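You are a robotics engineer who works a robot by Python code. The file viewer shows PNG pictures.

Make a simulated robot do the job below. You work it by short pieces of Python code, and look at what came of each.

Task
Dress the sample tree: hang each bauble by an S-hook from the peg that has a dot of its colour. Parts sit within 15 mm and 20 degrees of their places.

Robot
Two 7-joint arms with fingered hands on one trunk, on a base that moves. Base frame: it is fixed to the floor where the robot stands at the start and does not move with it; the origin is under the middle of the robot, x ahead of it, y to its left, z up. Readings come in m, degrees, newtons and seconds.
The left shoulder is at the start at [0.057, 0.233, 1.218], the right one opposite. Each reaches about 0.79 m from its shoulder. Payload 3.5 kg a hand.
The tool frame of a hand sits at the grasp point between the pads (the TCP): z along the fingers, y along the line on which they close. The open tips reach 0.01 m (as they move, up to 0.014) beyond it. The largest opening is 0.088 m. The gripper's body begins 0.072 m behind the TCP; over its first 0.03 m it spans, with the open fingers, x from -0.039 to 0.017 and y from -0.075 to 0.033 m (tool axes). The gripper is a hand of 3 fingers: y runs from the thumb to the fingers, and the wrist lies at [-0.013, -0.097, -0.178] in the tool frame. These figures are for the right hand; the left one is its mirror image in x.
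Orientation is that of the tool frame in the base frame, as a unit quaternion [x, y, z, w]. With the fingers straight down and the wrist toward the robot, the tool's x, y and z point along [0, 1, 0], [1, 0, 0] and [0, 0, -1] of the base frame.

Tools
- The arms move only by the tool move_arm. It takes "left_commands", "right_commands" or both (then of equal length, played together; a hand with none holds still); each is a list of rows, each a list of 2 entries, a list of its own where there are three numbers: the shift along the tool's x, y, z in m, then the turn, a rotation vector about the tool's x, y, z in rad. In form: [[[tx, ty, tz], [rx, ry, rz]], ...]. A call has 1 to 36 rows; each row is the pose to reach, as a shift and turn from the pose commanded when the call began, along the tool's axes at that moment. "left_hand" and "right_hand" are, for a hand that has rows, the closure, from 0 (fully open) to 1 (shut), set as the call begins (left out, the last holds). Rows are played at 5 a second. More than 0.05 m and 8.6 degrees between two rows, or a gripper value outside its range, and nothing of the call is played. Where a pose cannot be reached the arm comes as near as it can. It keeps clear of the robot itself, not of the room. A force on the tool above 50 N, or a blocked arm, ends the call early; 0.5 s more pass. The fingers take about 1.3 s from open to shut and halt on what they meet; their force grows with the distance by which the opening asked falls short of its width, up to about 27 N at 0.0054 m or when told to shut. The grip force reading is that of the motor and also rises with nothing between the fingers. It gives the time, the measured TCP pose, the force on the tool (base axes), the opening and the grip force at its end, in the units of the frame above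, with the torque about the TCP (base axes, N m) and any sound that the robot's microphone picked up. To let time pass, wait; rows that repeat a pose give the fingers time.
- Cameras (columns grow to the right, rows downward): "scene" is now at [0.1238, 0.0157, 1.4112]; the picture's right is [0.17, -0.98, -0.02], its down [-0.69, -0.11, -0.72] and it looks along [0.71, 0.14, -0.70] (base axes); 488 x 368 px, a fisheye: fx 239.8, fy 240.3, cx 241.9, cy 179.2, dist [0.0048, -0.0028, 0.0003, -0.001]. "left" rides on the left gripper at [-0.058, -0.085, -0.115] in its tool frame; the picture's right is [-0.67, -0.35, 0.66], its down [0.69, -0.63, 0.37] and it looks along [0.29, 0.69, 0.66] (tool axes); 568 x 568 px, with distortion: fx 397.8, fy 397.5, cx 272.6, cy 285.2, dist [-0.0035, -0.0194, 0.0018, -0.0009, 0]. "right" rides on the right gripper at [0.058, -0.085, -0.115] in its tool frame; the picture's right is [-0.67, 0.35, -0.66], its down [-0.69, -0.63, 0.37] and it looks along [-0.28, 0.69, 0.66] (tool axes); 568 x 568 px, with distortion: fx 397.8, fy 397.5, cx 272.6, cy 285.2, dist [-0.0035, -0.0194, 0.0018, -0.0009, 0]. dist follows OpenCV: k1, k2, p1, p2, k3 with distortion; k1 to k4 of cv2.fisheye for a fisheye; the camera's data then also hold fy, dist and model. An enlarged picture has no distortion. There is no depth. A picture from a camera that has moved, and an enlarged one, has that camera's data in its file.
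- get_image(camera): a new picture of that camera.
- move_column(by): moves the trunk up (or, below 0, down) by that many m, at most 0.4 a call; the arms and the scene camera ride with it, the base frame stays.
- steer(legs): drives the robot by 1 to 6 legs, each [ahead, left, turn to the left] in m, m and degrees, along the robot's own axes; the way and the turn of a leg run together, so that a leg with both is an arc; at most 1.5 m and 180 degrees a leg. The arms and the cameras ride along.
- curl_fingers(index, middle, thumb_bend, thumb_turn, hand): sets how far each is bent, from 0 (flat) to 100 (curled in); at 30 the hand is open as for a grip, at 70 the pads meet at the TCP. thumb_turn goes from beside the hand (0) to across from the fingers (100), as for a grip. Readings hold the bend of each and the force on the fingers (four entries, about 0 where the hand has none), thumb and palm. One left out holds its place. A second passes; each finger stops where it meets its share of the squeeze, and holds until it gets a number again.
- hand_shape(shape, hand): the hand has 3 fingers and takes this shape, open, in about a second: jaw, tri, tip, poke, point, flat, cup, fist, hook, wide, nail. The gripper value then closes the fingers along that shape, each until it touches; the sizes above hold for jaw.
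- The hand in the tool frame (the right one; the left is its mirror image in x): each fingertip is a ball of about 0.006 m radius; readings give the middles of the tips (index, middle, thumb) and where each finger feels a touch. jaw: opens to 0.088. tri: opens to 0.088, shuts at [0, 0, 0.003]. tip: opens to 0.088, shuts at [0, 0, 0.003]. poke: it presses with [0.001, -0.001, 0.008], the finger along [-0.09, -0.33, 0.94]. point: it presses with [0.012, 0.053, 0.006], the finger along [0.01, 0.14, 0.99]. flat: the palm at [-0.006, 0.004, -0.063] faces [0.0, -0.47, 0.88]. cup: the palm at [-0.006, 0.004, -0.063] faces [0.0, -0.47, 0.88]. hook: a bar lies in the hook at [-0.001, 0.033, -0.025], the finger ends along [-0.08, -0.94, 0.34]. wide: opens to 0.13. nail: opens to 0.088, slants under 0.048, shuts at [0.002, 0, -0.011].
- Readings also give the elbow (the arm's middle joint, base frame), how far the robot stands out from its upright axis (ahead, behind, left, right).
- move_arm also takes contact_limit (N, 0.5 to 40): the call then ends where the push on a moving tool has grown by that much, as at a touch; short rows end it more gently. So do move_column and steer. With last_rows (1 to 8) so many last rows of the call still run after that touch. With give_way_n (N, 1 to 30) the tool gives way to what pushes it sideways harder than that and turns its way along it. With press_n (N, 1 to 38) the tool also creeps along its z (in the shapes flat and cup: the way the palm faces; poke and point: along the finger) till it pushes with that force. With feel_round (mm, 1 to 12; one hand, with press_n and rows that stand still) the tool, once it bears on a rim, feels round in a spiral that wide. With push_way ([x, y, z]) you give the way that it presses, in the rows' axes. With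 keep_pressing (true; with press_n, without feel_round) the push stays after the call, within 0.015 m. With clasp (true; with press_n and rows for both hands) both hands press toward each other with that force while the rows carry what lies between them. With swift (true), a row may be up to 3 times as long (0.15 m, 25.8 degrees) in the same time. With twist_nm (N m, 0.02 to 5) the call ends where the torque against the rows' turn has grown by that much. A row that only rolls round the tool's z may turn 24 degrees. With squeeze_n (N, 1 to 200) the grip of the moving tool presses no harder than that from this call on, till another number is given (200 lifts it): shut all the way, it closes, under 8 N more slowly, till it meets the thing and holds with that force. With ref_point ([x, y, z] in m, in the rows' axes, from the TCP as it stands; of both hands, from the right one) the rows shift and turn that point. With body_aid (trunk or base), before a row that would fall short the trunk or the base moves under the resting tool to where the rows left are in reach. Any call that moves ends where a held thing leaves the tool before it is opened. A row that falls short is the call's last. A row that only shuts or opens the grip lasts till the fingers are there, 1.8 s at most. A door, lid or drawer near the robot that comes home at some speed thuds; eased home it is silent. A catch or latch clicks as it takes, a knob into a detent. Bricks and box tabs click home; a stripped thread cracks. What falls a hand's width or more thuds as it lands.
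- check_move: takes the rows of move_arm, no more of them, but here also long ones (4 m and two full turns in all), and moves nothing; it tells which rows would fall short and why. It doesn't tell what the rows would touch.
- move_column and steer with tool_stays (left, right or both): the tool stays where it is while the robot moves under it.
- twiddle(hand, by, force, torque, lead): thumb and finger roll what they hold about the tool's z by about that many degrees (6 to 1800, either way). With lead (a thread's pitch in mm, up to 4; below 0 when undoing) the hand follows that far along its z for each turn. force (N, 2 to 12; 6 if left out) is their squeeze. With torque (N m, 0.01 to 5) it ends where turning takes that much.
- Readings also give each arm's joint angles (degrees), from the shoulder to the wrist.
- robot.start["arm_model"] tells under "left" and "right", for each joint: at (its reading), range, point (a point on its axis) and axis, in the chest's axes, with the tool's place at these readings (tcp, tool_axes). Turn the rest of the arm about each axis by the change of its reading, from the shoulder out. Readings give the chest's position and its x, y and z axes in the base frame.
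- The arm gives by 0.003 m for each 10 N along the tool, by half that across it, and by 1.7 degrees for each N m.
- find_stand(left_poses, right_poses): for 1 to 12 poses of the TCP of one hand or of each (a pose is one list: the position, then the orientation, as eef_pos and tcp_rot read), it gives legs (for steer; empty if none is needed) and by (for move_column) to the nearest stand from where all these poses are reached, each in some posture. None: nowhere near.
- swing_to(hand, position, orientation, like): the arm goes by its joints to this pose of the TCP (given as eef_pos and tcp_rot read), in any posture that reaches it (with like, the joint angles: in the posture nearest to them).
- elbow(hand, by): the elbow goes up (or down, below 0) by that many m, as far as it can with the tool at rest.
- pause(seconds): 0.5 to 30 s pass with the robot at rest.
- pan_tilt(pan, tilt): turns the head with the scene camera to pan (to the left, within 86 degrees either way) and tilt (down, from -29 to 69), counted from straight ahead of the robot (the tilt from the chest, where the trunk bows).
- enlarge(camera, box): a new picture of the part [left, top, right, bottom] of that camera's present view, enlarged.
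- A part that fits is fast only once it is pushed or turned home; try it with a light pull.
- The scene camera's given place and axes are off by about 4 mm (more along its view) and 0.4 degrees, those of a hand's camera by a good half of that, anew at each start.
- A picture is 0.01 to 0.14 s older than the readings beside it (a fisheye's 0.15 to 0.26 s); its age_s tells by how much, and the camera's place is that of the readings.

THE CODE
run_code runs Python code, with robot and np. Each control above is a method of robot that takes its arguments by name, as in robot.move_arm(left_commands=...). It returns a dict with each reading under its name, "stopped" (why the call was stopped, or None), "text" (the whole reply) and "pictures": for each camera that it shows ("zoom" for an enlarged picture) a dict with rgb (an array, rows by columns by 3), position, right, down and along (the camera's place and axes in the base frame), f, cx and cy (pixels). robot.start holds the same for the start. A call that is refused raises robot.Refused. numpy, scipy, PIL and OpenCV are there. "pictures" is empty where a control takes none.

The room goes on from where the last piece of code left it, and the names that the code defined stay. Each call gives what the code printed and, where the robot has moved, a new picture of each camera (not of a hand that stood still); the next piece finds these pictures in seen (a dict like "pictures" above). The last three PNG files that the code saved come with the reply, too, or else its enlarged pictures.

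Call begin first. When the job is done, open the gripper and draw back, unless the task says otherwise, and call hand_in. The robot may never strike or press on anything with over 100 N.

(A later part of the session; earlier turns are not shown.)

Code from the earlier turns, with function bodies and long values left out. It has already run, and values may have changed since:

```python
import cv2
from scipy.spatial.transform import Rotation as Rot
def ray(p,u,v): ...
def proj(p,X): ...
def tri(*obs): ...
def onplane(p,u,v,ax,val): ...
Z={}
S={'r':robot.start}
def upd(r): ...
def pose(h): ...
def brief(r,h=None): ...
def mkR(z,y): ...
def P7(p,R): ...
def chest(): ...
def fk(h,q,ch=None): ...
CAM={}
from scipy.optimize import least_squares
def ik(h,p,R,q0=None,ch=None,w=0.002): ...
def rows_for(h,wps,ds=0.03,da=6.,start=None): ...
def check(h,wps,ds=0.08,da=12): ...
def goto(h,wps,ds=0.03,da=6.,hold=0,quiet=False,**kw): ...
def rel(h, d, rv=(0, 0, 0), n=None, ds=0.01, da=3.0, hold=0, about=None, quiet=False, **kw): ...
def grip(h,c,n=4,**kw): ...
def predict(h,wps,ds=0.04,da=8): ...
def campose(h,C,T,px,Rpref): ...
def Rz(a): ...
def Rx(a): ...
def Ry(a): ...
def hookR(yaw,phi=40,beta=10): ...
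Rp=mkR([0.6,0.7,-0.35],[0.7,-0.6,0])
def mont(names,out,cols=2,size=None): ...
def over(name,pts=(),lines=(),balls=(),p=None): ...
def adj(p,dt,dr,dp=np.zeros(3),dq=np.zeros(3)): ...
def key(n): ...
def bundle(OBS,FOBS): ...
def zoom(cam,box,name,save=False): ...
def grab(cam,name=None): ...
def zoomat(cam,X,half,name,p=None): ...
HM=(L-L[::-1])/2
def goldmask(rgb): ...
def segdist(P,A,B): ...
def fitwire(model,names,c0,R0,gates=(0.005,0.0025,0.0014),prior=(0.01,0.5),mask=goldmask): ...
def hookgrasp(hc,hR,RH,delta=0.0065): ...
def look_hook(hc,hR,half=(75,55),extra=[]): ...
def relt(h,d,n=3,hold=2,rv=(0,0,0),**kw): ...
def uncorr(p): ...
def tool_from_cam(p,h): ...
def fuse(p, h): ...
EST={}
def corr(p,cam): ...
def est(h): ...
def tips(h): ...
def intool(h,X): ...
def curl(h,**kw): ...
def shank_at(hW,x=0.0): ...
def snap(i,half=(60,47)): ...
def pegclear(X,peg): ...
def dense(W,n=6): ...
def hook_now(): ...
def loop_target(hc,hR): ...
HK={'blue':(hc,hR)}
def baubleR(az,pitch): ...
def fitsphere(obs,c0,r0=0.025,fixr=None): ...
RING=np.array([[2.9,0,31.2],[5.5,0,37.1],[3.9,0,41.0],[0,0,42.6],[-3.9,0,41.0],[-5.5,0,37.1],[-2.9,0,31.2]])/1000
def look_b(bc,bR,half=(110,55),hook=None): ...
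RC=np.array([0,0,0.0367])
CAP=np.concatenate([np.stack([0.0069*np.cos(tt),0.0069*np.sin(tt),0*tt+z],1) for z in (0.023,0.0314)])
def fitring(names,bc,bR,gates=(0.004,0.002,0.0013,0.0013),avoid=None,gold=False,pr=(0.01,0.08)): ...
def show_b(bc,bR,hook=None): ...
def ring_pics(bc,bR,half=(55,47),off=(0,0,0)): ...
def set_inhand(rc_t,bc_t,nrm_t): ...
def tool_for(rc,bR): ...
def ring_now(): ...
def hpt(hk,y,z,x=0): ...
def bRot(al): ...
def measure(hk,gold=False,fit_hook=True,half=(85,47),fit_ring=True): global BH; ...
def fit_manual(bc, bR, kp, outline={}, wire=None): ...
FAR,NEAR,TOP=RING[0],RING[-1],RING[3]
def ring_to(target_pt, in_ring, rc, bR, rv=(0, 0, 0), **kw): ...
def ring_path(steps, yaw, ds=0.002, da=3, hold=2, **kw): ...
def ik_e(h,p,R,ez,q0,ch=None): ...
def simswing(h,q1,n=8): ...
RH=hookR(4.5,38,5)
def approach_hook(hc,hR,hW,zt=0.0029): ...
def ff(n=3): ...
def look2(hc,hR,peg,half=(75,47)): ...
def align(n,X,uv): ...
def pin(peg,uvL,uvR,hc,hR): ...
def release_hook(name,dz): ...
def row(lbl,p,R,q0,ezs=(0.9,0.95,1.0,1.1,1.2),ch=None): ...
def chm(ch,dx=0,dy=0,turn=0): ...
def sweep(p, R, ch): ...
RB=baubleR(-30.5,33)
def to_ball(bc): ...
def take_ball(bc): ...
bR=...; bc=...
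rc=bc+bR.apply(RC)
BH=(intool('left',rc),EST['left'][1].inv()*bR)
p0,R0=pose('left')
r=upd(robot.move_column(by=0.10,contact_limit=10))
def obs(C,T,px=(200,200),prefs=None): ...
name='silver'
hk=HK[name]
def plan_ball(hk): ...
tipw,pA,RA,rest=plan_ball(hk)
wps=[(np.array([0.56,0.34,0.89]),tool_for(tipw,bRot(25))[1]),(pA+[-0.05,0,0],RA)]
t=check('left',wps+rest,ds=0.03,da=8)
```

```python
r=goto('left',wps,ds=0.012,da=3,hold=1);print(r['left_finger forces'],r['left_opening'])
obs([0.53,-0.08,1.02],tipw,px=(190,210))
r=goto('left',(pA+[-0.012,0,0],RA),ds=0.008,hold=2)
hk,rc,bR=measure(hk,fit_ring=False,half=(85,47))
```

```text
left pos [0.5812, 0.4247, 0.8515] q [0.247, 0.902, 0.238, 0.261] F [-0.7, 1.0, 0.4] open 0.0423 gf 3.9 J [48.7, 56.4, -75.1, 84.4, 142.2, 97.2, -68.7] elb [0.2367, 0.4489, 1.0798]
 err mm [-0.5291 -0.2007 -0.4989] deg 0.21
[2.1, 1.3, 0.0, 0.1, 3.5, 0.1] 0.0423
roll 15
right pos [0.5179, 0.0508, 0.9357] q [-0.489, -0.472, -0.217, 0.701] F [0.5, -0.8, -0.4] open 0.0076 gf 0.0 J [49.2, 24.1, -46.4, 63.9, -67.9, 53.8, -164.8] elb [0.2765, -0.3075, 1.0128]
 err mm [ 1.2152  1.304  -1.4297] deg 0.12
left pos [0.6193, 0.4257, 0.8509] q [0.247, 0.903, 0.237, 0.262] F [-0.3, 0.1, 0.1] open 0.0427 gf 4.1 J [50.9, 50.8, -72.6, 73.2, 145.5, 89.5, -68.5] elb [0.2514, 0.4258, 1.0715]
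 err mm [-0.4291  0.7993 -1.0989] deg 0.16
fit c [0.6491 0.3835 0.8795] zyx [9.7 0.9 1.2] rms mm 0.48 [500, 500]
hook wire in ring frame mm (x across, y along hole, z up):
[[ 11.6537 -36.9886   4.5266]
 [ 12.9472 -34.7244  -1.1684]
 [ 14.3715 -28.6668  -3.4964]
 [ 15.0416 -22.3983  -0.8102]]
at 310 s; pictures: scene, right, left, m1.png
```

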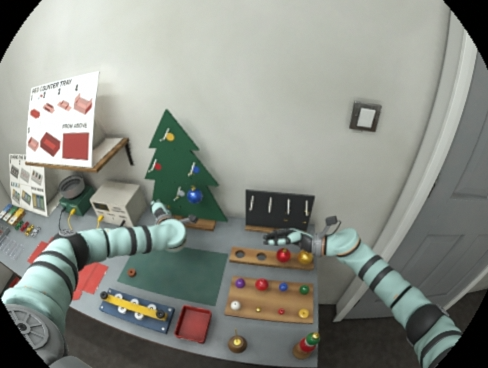

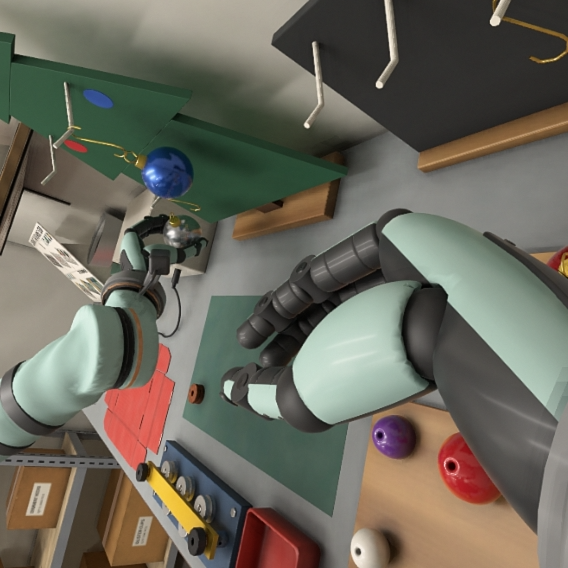

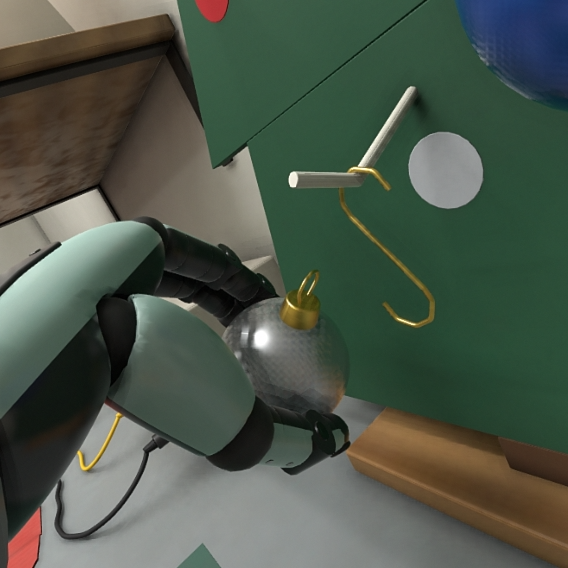

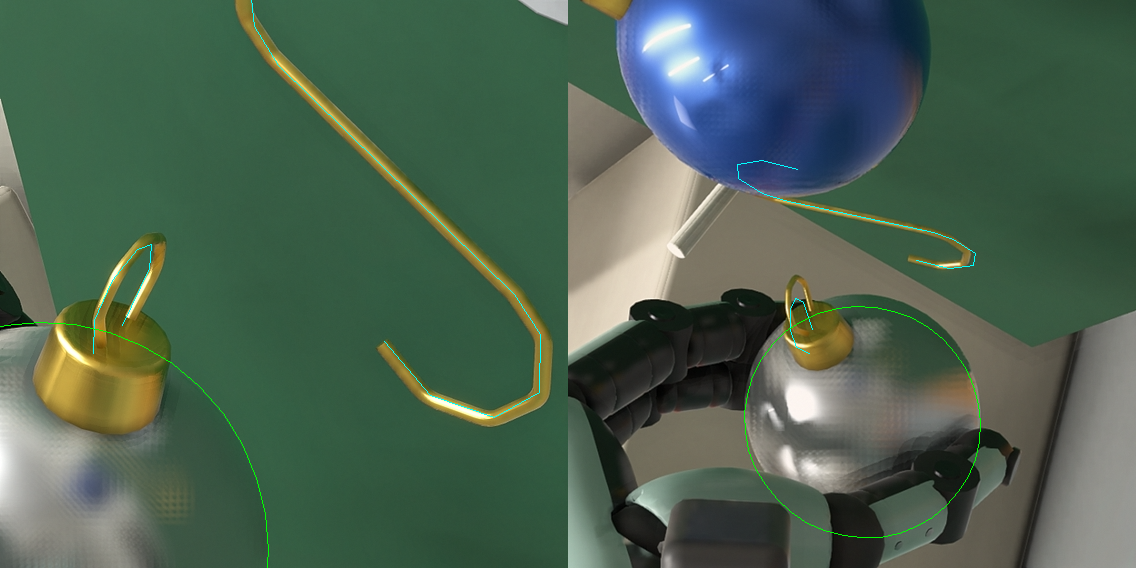

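```python
def align_hook(hW,bc,bR,names='LR'):
    for n in names:
        m=goldmask(Z[n]['rgb']).astype(np.uint8);p=Z[n];sc=p['f']/((hW.mean(0)-p['position'])@p['along'])
        u,v=proj(p,bc);cv2.circle(m,(int(u),int(v)),int(0.026*sc),0,-1)
        cv2.fillConvexPoly(m,cv2.convexHull(proj(p,np.r_[bR.apply(CAP*[1.3,1.3,1.0]),bR.apply(RING*[1.3,1,1.04])]+bc).astype(np.int32)),0)
        P=np.argwhere(m)[:,::-1].astype(float);uv=proj(p,hW);x=np.zeros(2)
        for g in (0.006,0.003,0.0015,0.0013):
            Q=P[segdist(P-x,uv[:-1],uv[1:])<g*sc];Q=Q[np.random.RandomState(0).permutation(len(Q))[:1500]]
            x=least_squares(lambda x:segdist(Q-x,uv[:-1],uv[1:])/sc*1000,x,loss='soft_l1',f_scale=0.8).x
        c=hW[-2];e=align(n,c,proj(p,c)+x);print(n,'shift mm',(e*1000).round(1),len(Q))
        if n=='L': EST['left']=(EST['left'][0]+e,EST['left'][1])
def measure2(hk,half=(70,47)):
    rc,bR=ring_now();c=(rc+hk[0]+[0,0,-0.015])/2
    zoomat('left',c,half[0],'L');zoomat('right',c,half[1],'R');hW=hk[1].apply(HM)+hk[0]
    align_hook(hW,rc-bR.apply(RC),bR)
    p,R=EST['left'];rc,bR=p+R.apply(BH[0]),R*BH[1]
    print('wire in ring frame',(bR.inv().apply(hW[9:]-rc)*1000).round(1).tolist());show_b(rc-bR.apply(RC),bR,hW);return rc,bR,hW
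def refit(rc,bR,hW,kp,outline={},wire=None):
    global BH
    bc,bR=fit_manual(rc-bR.apply(RC),bR,kp,outline,wire);rc=bc+bR.apply(RC);BH=(intool('left',rc),EST['left'][1].inv()*bR)
    print('in hand',BH[0]*1000,intool('left',bc)*1000,'wire in ring frame',(bR.inv().apply(hW[9:]-rc)*1000).round(1).tolist());return rc,bR
hk=(HK[name][0],Rz(HK[name][1].as_euler('ZYX',degrees=True)[0])*Rx(1));hW=hk[1].apply(HM)+hk[0]
align_hook(hW,rc-bR.apply(RC),bR)
rc,bR=refit(rc,bR,hW,[('L',NEAR,99,350),('L',FAR,129,320),('R',NEAR,238,338),('R',FAR,243,309)],outline={'L':[(265,520)],'R':[(177,410),(295,293),(412,410)]},wire={'L':[(159,239),(113,275),(152,275)],'R':[(228,277),(219,305)]})
mont([over(n,lines=[hW,bR.apply(RING-RC)+rc]) for n in 'LR'],'m0')
ring_to(hW[-1],[0,-9,1.5],rc,bR,ds=0.003,hold=2)
rc,bR,hW=measure2(hk)
```

```text
L shift mm [ 2.1 -1.3  0.7] 1500
R shift mm [-0.7  0.  -0.5] 1500
ball [0.6188 0.4211 0.8549] zyx [21.7  3.8 44.5] res [-0.8 -1.9 -0.4 -0.1  0.8 -2.1  1.2  2.  -0.6 -0.3 -0.  -0.   0.1  0.1  0.4  1.1  0.8]
in hand [-31.476   -1.2191 -25.3247] [-0.7011 -1.5059 -5.332 ] wire in ring frame [[9.5, -33.8, 1.0], [10.6, -27.7, -1.3], [10.8, -21.4, 1.4]]
left pos [0.6335, 0.4209, 0.8424] q [0.247, 0.903, 0.237, 0.262] F [0.4, 0.3, -0.5] open 0.0422 gf 4.0 J [51.4, 47.2, -72.0, 67.3, 145.8, 86.5, -67.5] elb [0.2611, 0.4069, 1.0654]
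L shift mm [ 1.9 -1.3 -0.2] 1500
R shift mm [-0.9  0.  -0.5] 1453
wire in ring frame [[-1.3, -21.3, 1.1], [-0.1, -15.1, -1.1], [0.1, -8.8, 1.6]]
at 312 s; pictures: scene, left, m0.png, m1.png
```

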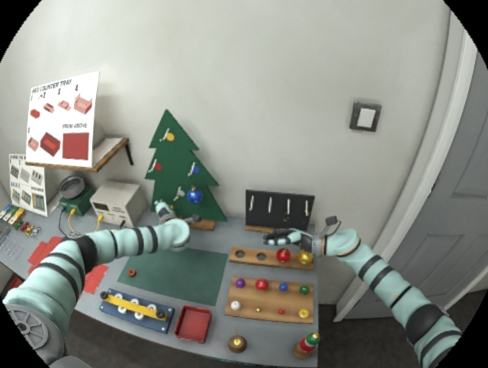

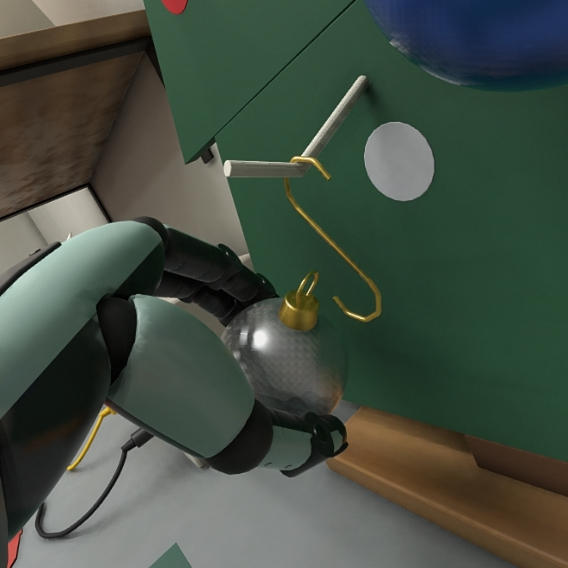

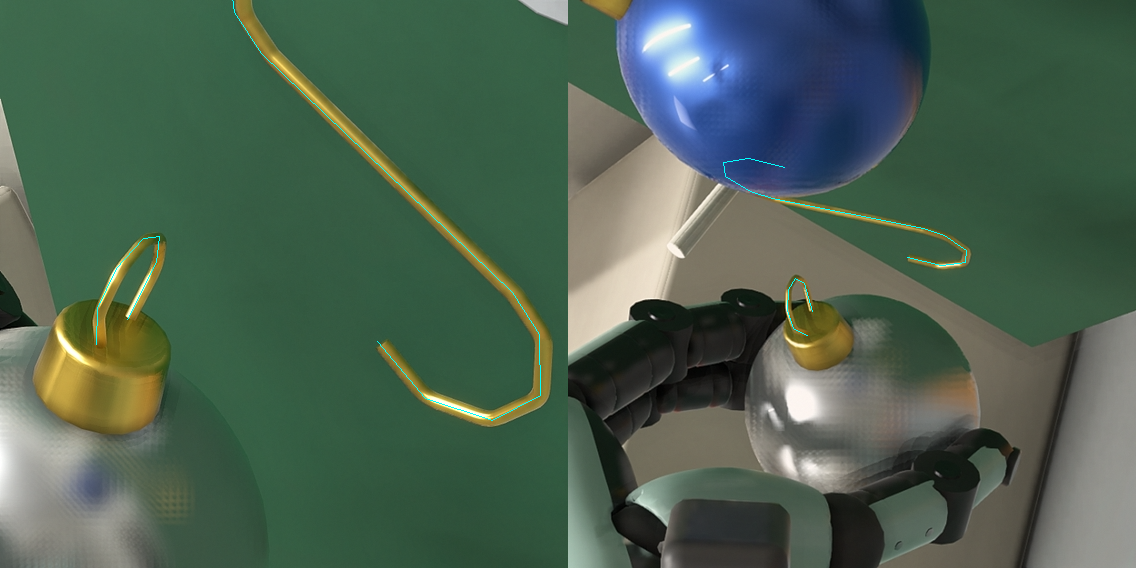

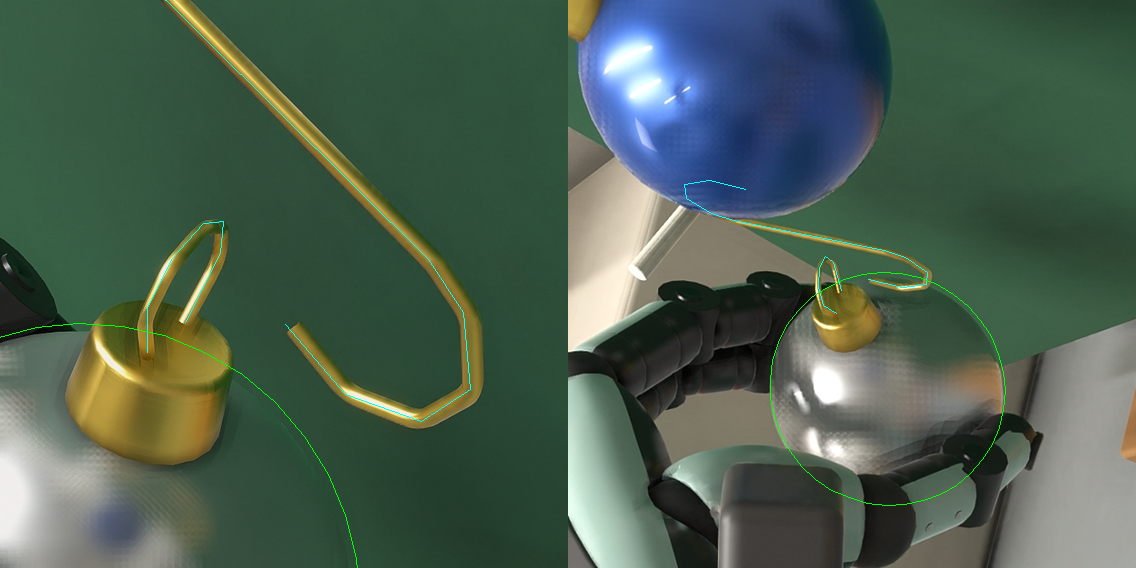

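```python
yaw=22.
ring_path([(hW[-1],[0,-2,1.0],45),(hW[-1],[0,3,1.0],45),(hW[-2],[0,0,0],42)],yaw)
rc,bR,hW=measure2(hk,half=(60,47))
```

```text
left pos [0.6394, 0.4112, 0.8291] q [0.233, 0.894, 0.241, 0.296] F [-0.2, 0.0, 0.5] open 0.0422 gf 3.7 J [50.5, 43.0, -71.9, 62.3, 141.3, 86.1, -61.5] elb [0.2629, 0.3913, 1.0485]
L shift mm [ 1.8 -0.7  0.9] 1500
R shift mm [-0.9 -0.  -0.6] 1487
wire in ring frame [[-2.1, -7.1, 1.7], [-0.7, -0.9, -0.4], [-0.1, 5.2, 2.5]]
at 314 s; pictures: scene, left, m1.png
```

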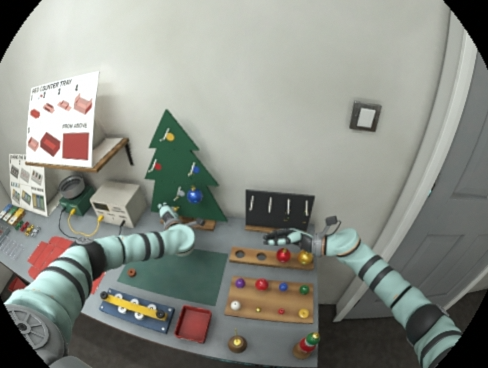

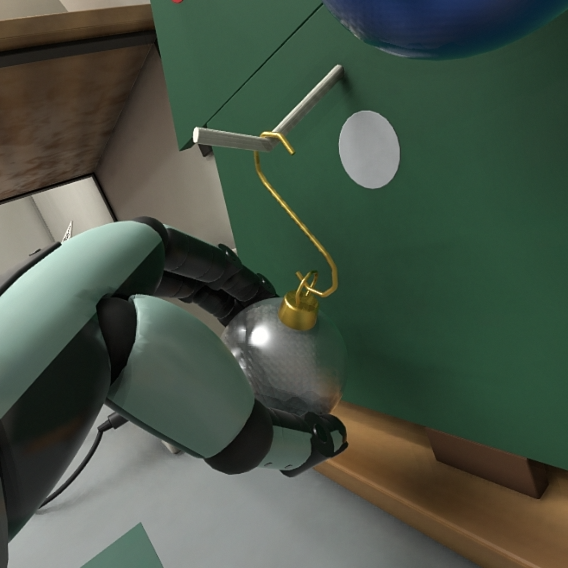

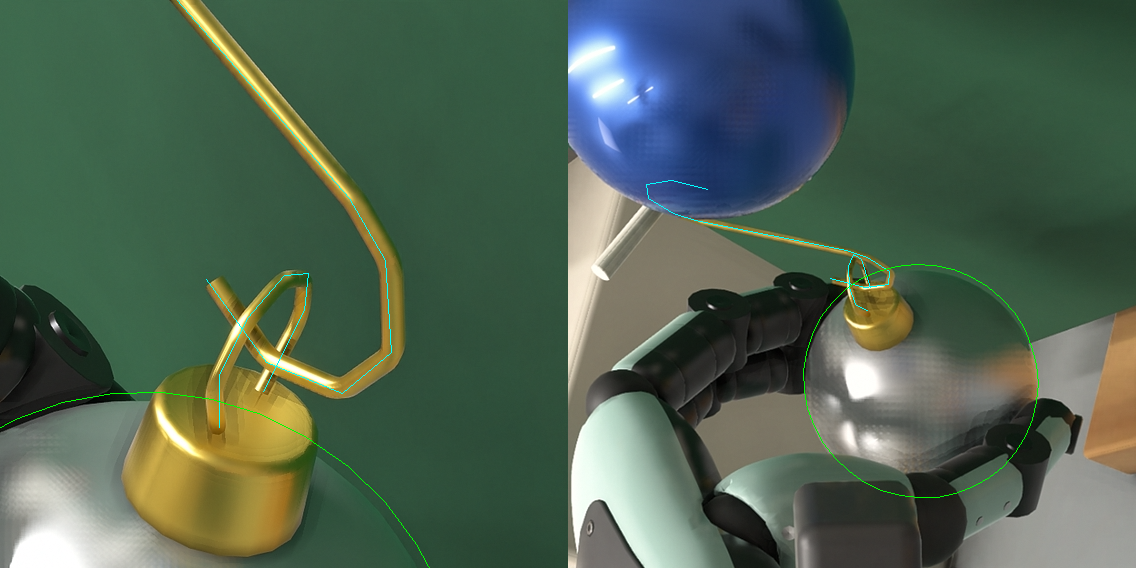

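```python
ring_path([((hW[-2]+hW[-3])/2,[0,0,0.5],22),(hW[-3],[0,0,1],0)],yaw,da=2.5)
rc,bR,hW=measure2(hk,half=(60,47))
```

```text
left pos [0.6485, 0.3781, 0.8163] q [0.084, 0.874, -0.044, 0.477] F [-0.4, -0.7, -0.6] open 0.0418 gf 3.8 J [42.5, 44.7, -57.8, 66.6, 150.9, 62.0, -25.9] elb [0.2346, 0.4093, 1.033]
L shift mm [ 0.9 -0.3  0.6] 1500
R shift mm [-0.9  0.  -0.7] 1500
wire in ring frame [[1.4, -0.2, 0.8], [2.7, 5.7, 3.4], [3.3, 8.3, 9.8]]
at 319 s; pictures: scene, left, m1.png
```

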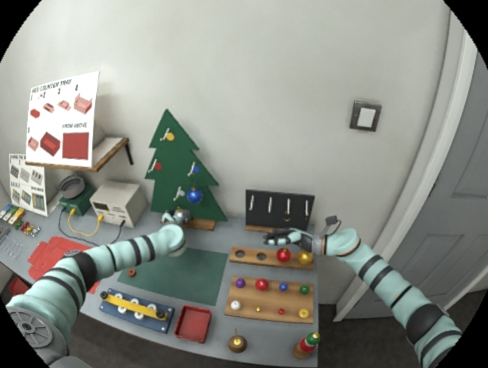

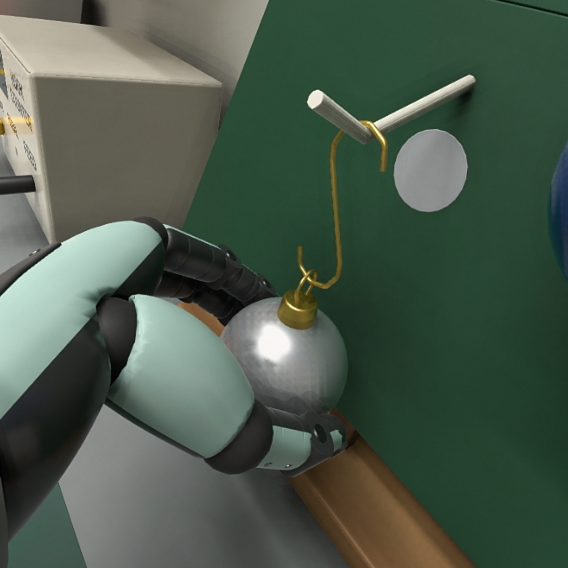

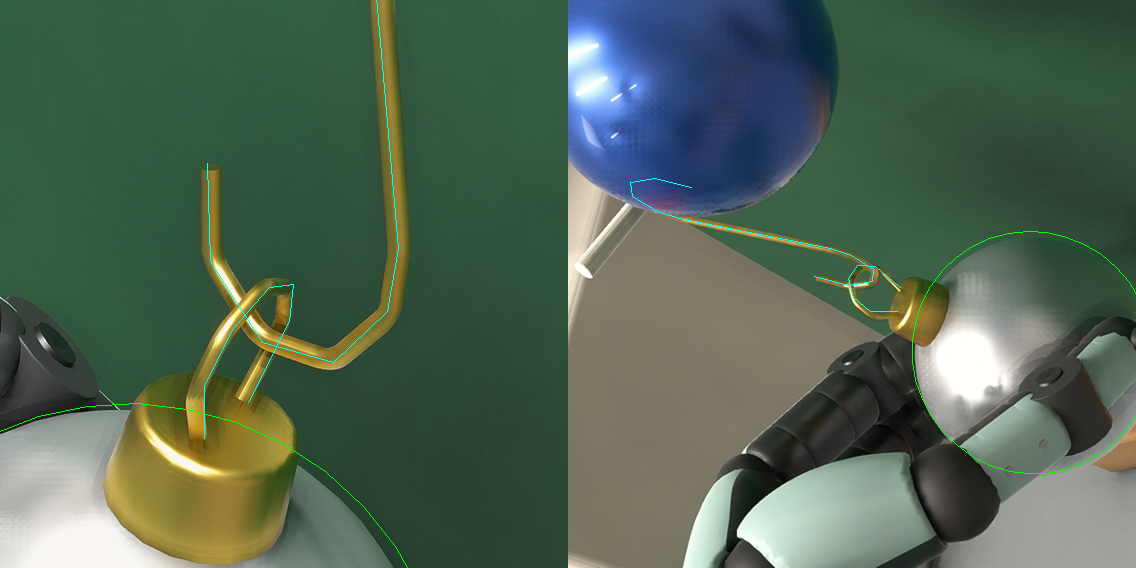

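```python
def let_go(rc,bR,hW):
    ring_to(hW[-3],[0,0,4.2],rc,bR,ds=0.0012,hold=2)
    rc,bR,hW=measure2(hk,half=(60,47))
    grip('left',0.42,n=4);grip('left',0.28,n=4);upd(robot.pause(seconds=1.5))
    zoomat('left',rc+[0,0,-0.005],130,'L');zoomat('right',rc+[0,0,-0.005],60,'R');mont(['L','R'],'m2')
let_go(rc,bR,hW)
```

```text
left pos [0.6507, 0.3791, 0.8134] q [0.084, 0.874, -0.044, 0.477] F [0.2, -0.1, 0.1] open 0.0418 gf 3.9 J [42.5, 44.0, -57.8, 65.3, 150.7, 61.2, -25.5] elb [0.2369, 0.405, 1.0287]
L shift mm [ 0.4 -0.7 -0.4] 1500
R shift mm [-0.8 -0.  -0.6] 1500
wire in ring frame [[-0.0, 0.2, 4.1], [1.4, 6.2, 6.7], [2.0, 8.7, 13.1]]
left open 0.0509 gf 0.2 ff [0.0, 0.0, 0.1, 0.1, 0.1, 0.0] tips [[-0.0051, 0.0309, 0.0044], [0.0092, 0.0308, 0.0025], [-0.0004, -0.0323, 0.0021]] bend [47.0, 47.0, 48.0, 100.0] None
left open 0.0622 gf 0.1 ff [0.0, 0.0, 0.0, 0.1, 0.0, 0.0] tips [[-0.006, 0.037, 0.0042], [0.0093, 0.0371, 0.0032], [-0.0001, -0.0378, 0.0022]] bend [41.0, 42.0, 43.0, 99.0] None
at 325 s; pictures: scene, left, m1.png, m2.png
```

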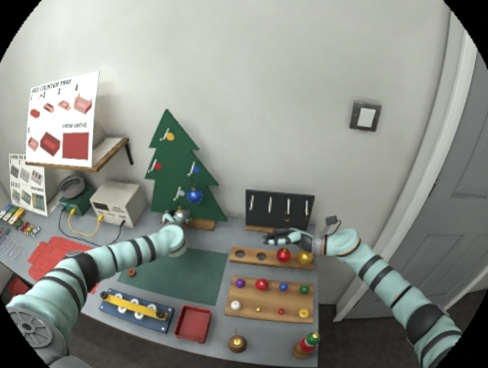

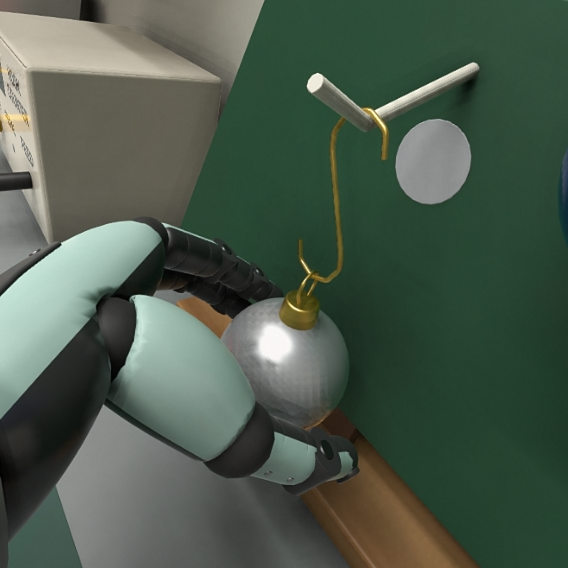

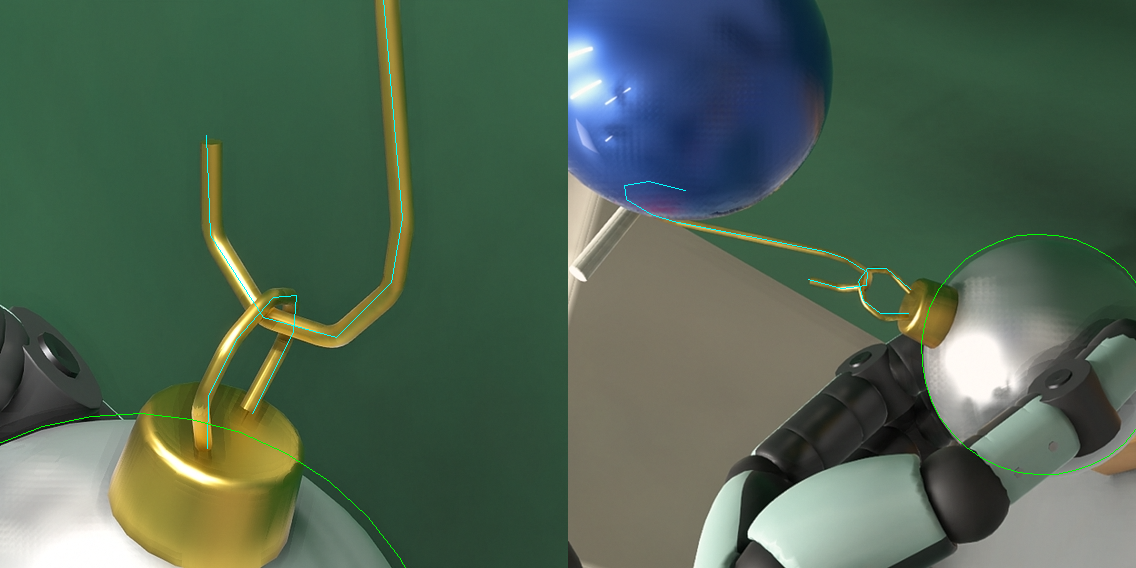

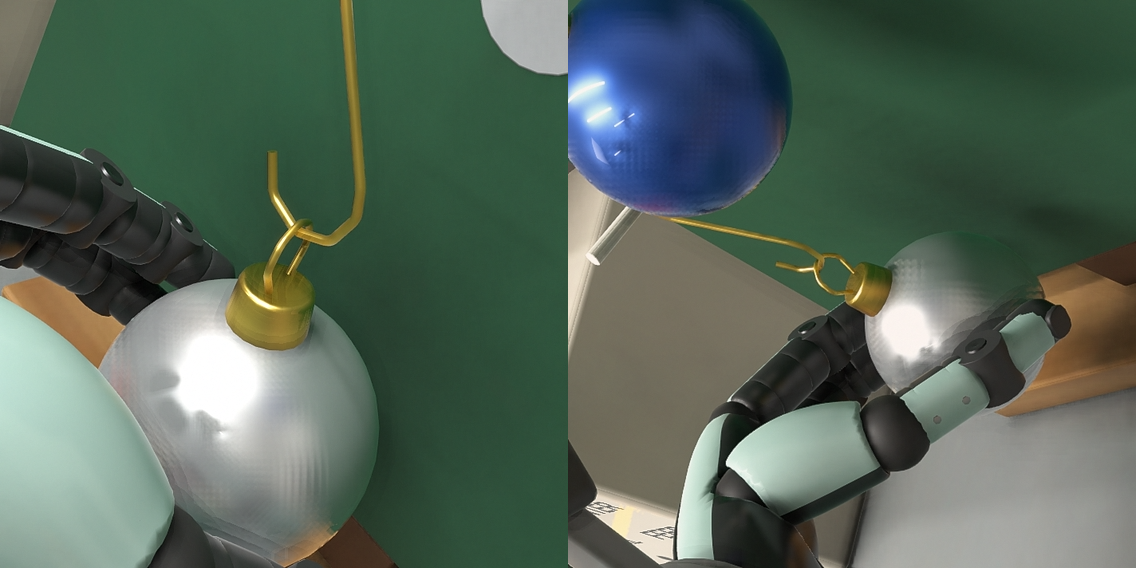

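```python
relt('left',[0,0,-0.075],n=12,hold=1)
h3=np.array([0.6914,0.0100,0.8624])
obs([0.53,-0.27,1.18],h3+[0,0,0.1],px=(200,220))
grip('left',0.85,n=4)
p0,R0=pose('left')
wps=[(np.array([0.54,0.33,0.93]),baubleR(-25,15)),(np.array([0.56,0.2,1.07]),RH)]
t=check('left',wps,ds=0.03,da=8);print(t);predict('left',wps,ds=0.05,da=12)
```

```text
left pos [0.5886, 0.3915, 0.8531] q [0.084, 0.874, -0.044, 0.477] F [-0.4, -0.3, 0.3] open 0.0622 gf 0.0 J [36.5, 58.1, -58.0, 89.9, 149.9, 73.9, -28.6] elb [0.195, 0.4632, 1.0587]
roll 0
right pos [0.5466, -0.1729, 1.063] q [0.624, 0.478, 0.231, -0.574] F [0.1, -0.5, 1.0] open 0.0076 gf 0.1 J [52.5, 63.3, -41.9, 86.3, -72.6, 59.2, -146.1] elb [0.2369, -0.4659, 1.1338]
 err mm [-1.3418 -1.0727  0.7039] deg 0.07
left open 0.0117 gf 0.1 ff [0.1, 0.1, 0.0, 0.1, 0.0, 0.0] tips [[-0.0051, 0.0129, 0.0034], [0.0093, 0.013, 0.0026], [0.0004, -0.0132, 0.0031]] bend [64.0, 64.0, 66.0, 100.0] None
every row is in reach
left fingertips at the last pose, as now bent (base frame): [[0.569, 0.21, 1.069], [0.569, 0.204, 1.056], [0.554, 0.189, 1.074]]
[ 33.  61. -57.  97. 144.  72. -23.] e0.00 elb [0.177 0.477 1.066] wr [0.388 0.321 0.949]
[ 30.  64. -55. 104. 138.  71. -18.] e0.00 elb [0.16  0.488 1.071] wr [0.363 0.319 0.957]
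[ 26.  66. -54. 110. 130.  69. -12.] e0.00 elb [0.146 0.496 1.075] wr [0.34  0.316 0.964]
[ 28.  65. -51. 114. 132.  70.  -9.] e0.00 elb [0.153 0.492 1.073] wr [0.344 0.293 0.989]
[ 30.  62. -49. 117. 133.  71.  -7.] e0.00 elb [0.164 0.484 1.067] wr [0.348 0.269 1.012]
[ 32.  58. -47. 119. 134.  73.  -4.] e0.00 elb [0.179 0.471 1.058] wr [0.352 0.243 1.035]
[ 35.  54. -45. 120. 134.  74.  -2.] e0.00 elb [0.197 0.453 1.047] wr [0.358 0.215 1.057]
at 332 s; pictures: scene, right, left
```

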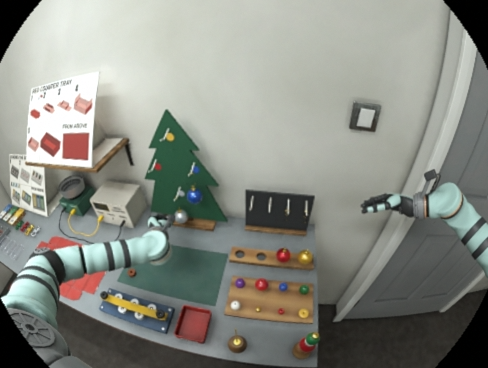

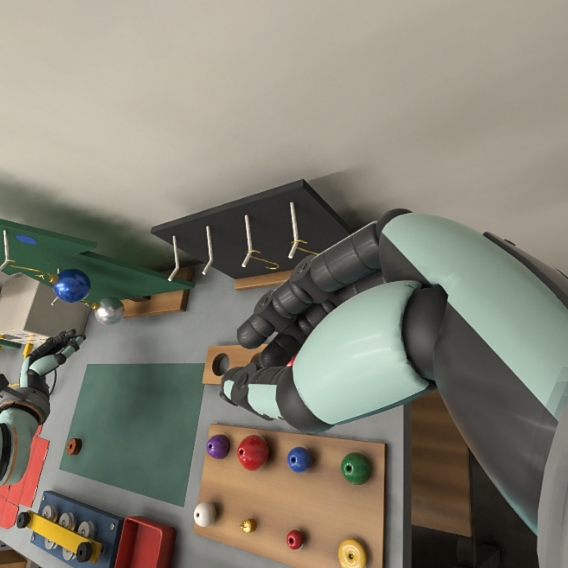

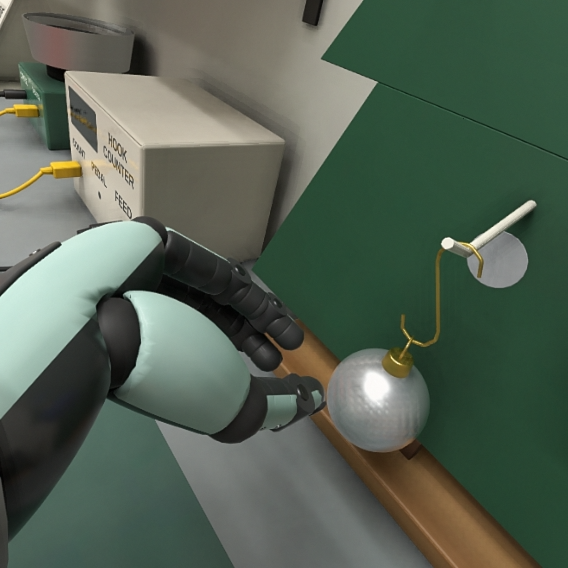

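```python
goto('left',wps,ds=0.016,da=4)
r=upd(robot.move_column(by=-0.10,contact_limit=10));brief(r)
r=upd(robot.elbow(hand='left',by=max(0.01,1.05-r['left_elbow'][2])));brief(r,'left')
tg=hookgrasp(h3,Rz(4.5),RH)
wps=[(np.array([0.62,0.08,0.94]),RH),(tg-RH.apply([0,0,0.045])+[0,0,0.04],RH),(tg-RH.apply([0,0,0.03])+[0,0,0.008],RH)]
t=check('left',wps+[(tg,RH)],ds=0.03);print(t);predict('left',wps,ds=0.05)
```

```text
left pos [0.5588, 0.199, 1.0693] q [0.055, 0.626, -0.357, 0.691] F [-0.3, -0.8, 0.0] open 0.0147 gf 0.1 J [34.7, 54.3, -45.1, 121.3, 134.2, 74.6, -3.1] elb [0.1975, 0.4564, 1.0477]
 err mm [-1.2 -1.  -0.7] deg 0.55
left pos [0.5591, 0.1984, 0.9699] q [0.055, 0.626, -0.357, 0.691] F [-0.5, -0.6, 0.5] open 0.0147 gf 0.0 J [29.7, 50.8, -33.1, 129.4, 133.7, 75.2, -13.8] elb [0.1936, 0.4474, 0.9039]
right pos [0.5457, -0.1718, 0.9638] q [0.624, 0.477, 0.231, -0.574] F [0.1, -0.8, 0.2] open 0.0076 gf 0.0 J [50.4, 68.4, -32.7, 97.1, -76.5, 58.1, -139.2] elb [0.2447, -0.4847, 1.0184]
left pos [0.5591, 0.2014, 0.9693] q [0.055, 0.624, -0.358, 0.692] F [1.1, -0.2, -0.3] open 0.0147 gf 0.1 J [66.8, 71.1, -79.6, 131.0, 127.6, 95.1, 13.5] elb [0.2717, 0.4754, 1.0525]
every row is in reach
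left fingertips at the last pose, as now bent (base frame): [[0.699, 0.024, 0.867], [0.699, 0.018, 0.855], [0.684, 0.003, 0.872]]
[ 69.  61. -80. 124. 128.  98.  10.] e0.00 elb [0.306 0.442 1.03 ] wr [0.378 0.177 0.946]
[ 71.  52. -80. 117. 128.  99.   8.] e0.00 elb [0.331 0.405 1.012] wr [0.398 0.136 0.936]
[ 73.  44. -80. 108. 128.  99.   7.] e0.00 elb [0.35  0.365 0.999] wr [0.418 0.095 0.927]
[ 73.  38. -81. 100. 128.  96.  10.] e0.00 elb [0.356 0.339 0.985] wr [0.434 0.074 0.905]
[ 73.  32. -81.  91. 128.  93.  13.] e0.00 elb [0.359 0.312 0.972] wr [0.45  0.053 0.884]
[ 71.  28. -82.  82. 128.  88.  18.] e0.00 elb [0.357 0.293 0.958] wr [0.462 0.046 0.855]
at 346 s; pictures: scene, right, left
```

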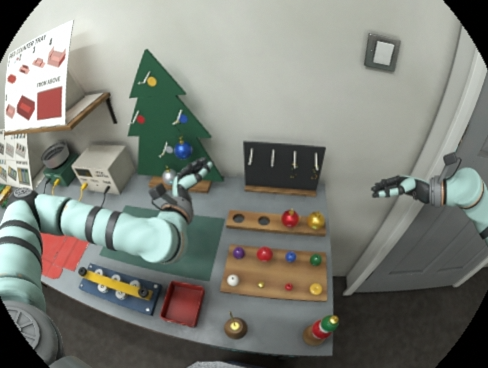

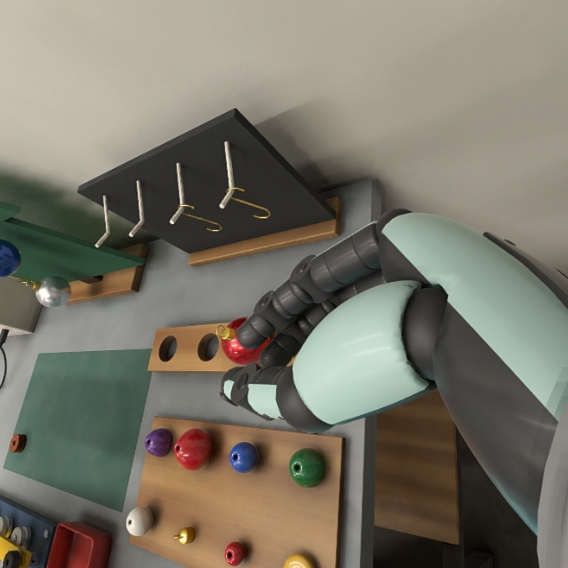

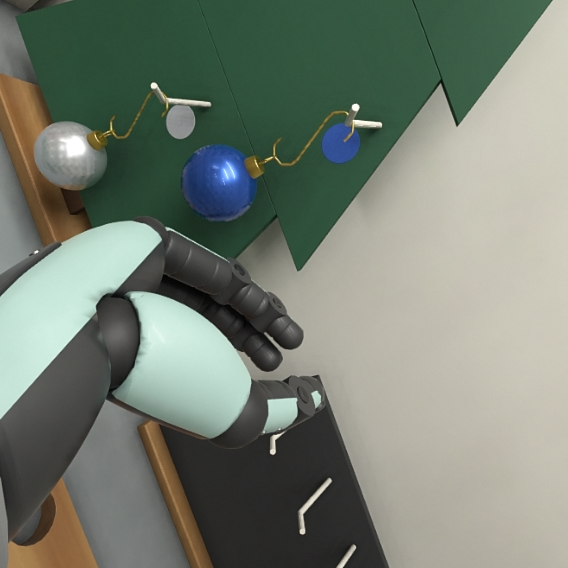

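```python
wps=[(np.array([0.61,0.08,0.94]),RH),(tg-RH.apply([0,0,0.05])+[0,0,0.04],RH),(tg-RH.apply([0,0,0.03])+[0,0,0.008],RH)]
goto('left',wps,ds=0.012,hold=2)
curl('left',index=64,middle=64,thumb_bend=64)
hc,hR,hW=look_hook(h3,Rz(4.5))
assert np.linalg.norm(hc-h3)<0.004
hc,hR,hW=approach_hook(hc,hR,hW)
curl('left',index=69,middle=69,thumb_bend=69);snap(1)
mont(['Lref','L1','Rref','R1'],'m2')
```

```text
left pos [0.6648, 0.028, 0.8687] q [0.05, 0.625, -0.358, 0.692] F [0.5, -0.9, 0.8] open 0.0147 gf 0.1 J [70.4, 28.2, -80.8, 83.2, 126.9, 88.6, 16.7] elb [0.3532, 0.2935, 0.9551]
 err mm [ 0.8153 -2.5319 -0.0904] deg 0.19
{'index': 64, 'middle': 64, 'thumb_bend': 64} open 0.0117 gf 0.1 ff [0.0, 0.0, 0.1, 0.1, 0.0, 0.0] tips [[-5.1, 12.9, 3.4], [9.3, 13.0, 2.6], [-0.1, -13.5, 1.8]] bend [64.0, 64.0, 63.0, 100.0]
fit c [0.6916 0.009  0.862 ] zyx [ 4.2 -0.  -0.4] rms mm 0.47 [500, 500]
shank in tool mm [-1.7367  4.1983 29.3152] [27.7372  3.4349 32.5194] tips [ 1.4754 -8.3983 39.322 ] [24.5251 16.0315 22.5126]
left pos [0.6815, 0.0212, 0.8656] q [0.05, 0.625, -0.358, 0.692] F [-0.3, -0.2, -0.1] open 0.0117 gf 0.1 J [71.8, 25.6, -81.1, 77.1, 128.9, 84.8, 19.6] elb [0.3575, 0.2785, 0.9572]
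fit c [0.6917 0.0093 0.862 ] zyx [ 3.9  0.1 -0.4] rms mm 0.49 [500, 500]
shank in tool mm [-6.8172 -1.1221 12.3242] [22.6716 -2.0046 15.3572] tips [ -3.5957 -13.7537  22.2839] [19.45   10.6269  5.3976]
expected [ 6.8    -0.8    12.6741] seen [ 7.9272 -1.3261 13.0254]
left pos [0.6896, 0.0152, 0.867] q [0.051, 0.625, -0.357, 0.692] F [-0.2, 0.1, -0.3] open 0.0117 gf 0.0 J [72.4, 24.0, -80.5, 74.1, 129.8, 82.8, 20.3] elb [0.3622, 0.2686, 0.9554]
{'index': 67, 'middle': 67, 'thumb_bend': 67} open 0.0049 gf 0.0 ff [0.0, 0.1, 0.0, 0.0, 0.0, 0.0] tips [[-4.6, 9.7, 3.3], [8.9, 9.0, 2.2], [-0.8, -9.8, 1.5]] bend [67.0, 67.0, 66.0, 100.0]
fit c [0.6914 0.0088 0.8622] zyx [ 4.1  0.  -0.5] rms mm 0.47 [500, 500]
shank in tool mm [-7.6008 -1.0206  2.1361] [21.875  -1.8757  5.2998] tips [ -4.4124 -13.6432  12.1176] [18.6866 10.7469 -4.6818]
seen [ 7.1371 -1.2411  2.9519] [ 1.     -0.029   0.1073]
{'index': 69, 'middle': 69, 'thumb_bend': 69} open 0.0005 gf 0.1 ff [0.0, 0.0, 0.0, 0.0, 0.0, 0.1] tips [[-5.0, 7.8, 2.4], [9.1, 7.2, 2.8], [-1.1, -7.6, 3.8]] bend [69.0, 69.0, 69.0, 100.0]
at 357 s; pictures: scene, left, m1.png, m2.png
```

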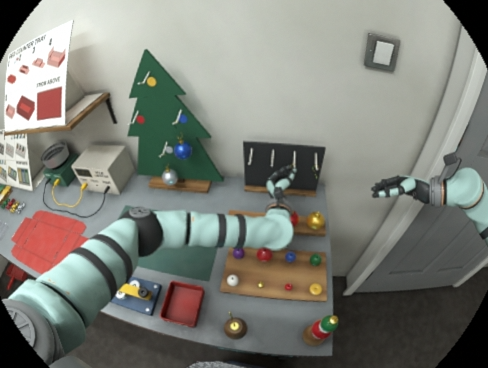

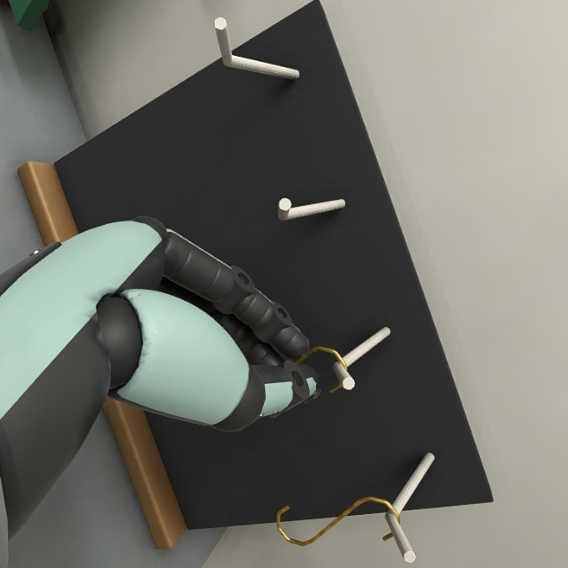

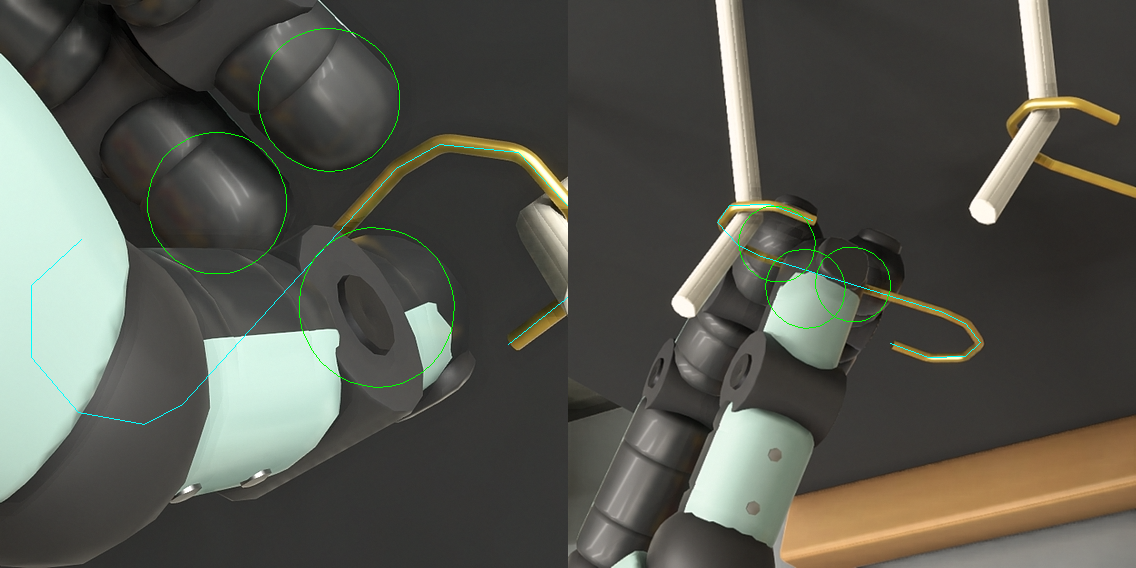

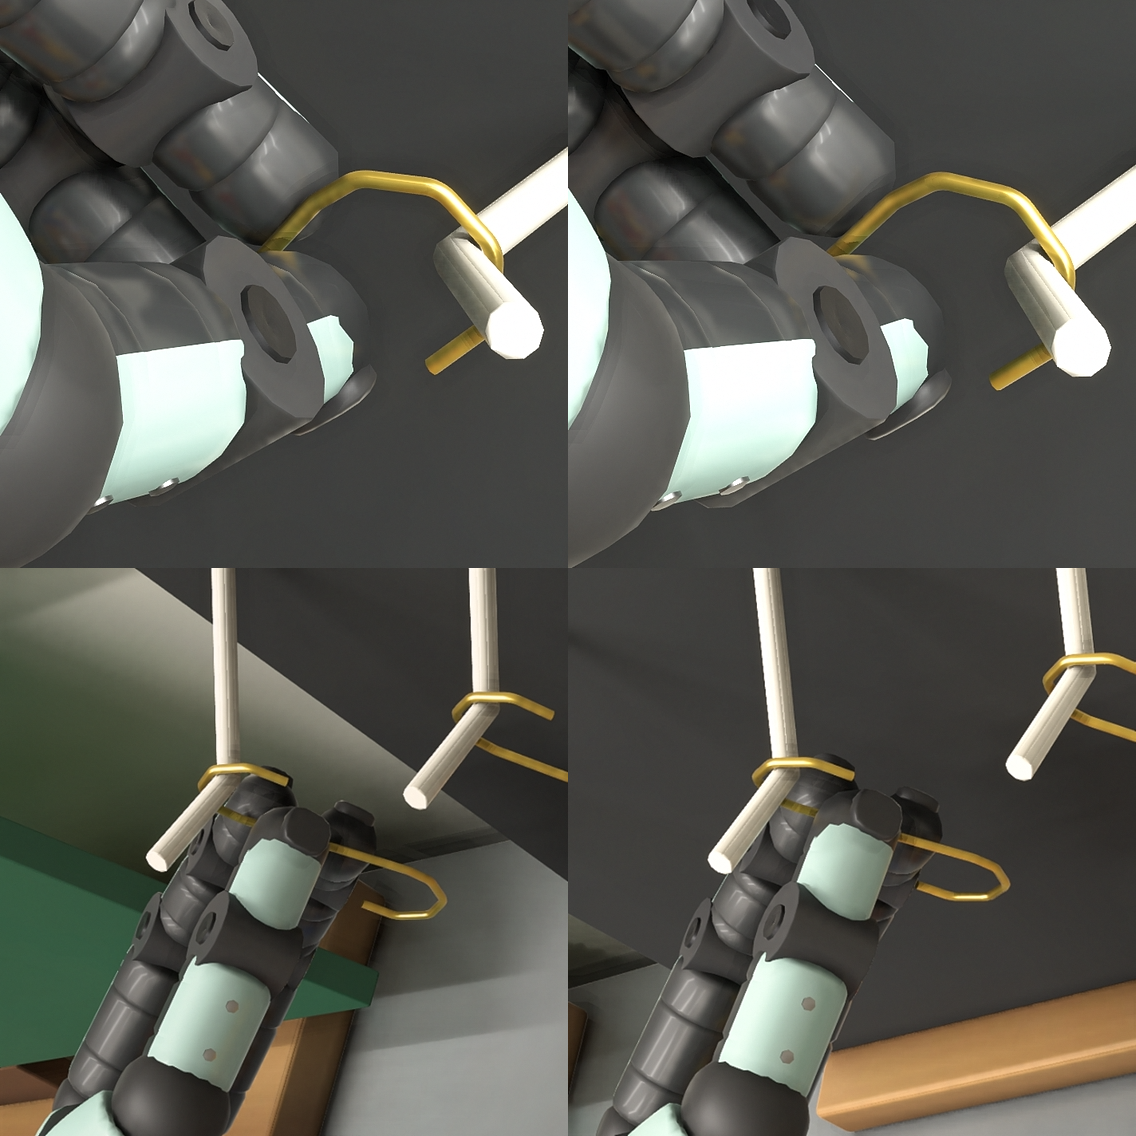

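```python
curl('left',index=70,middle=70);F=ff(2);snap(0)
if F[4]<0.22:
    curl('left',thumb_bend=70);F=ff(4)
snap(1)
mont(['L0','L1','R0','R1'],'m2')
```

```text
{'index': 70, 'middle': 70} open 0.0 gf 0.5 ff [0.1, 0.1, 0.1, 0.0, 0.1, 0.0] tips [[-5.5, 5.3, 3.2], [9.1, 7.2, 2.8], [-1.1, -7.6, 3.8]] bend [70.0, 69.0, 69.0, 100.0]
mean finger forces [0.15 0.05 0.   0.   0.1  0.05]
{'thumb_bend': 70} open 0.0 gf 0.4 ff [0.1, 0.1, 0.0, 0.0, 0.3, 0.0] tips [[-5.5, 5.3, 3.2], [9.1, 7.2, 2.8], [-1.1, -7.6, 3.8]] bend [70.0, 69.0, 70.0, 100.0]
mean finger forces [0.18 0.05 0.05 0.05 0.32 0.  ]
at 361 s; pictures: scene, m2.png
```

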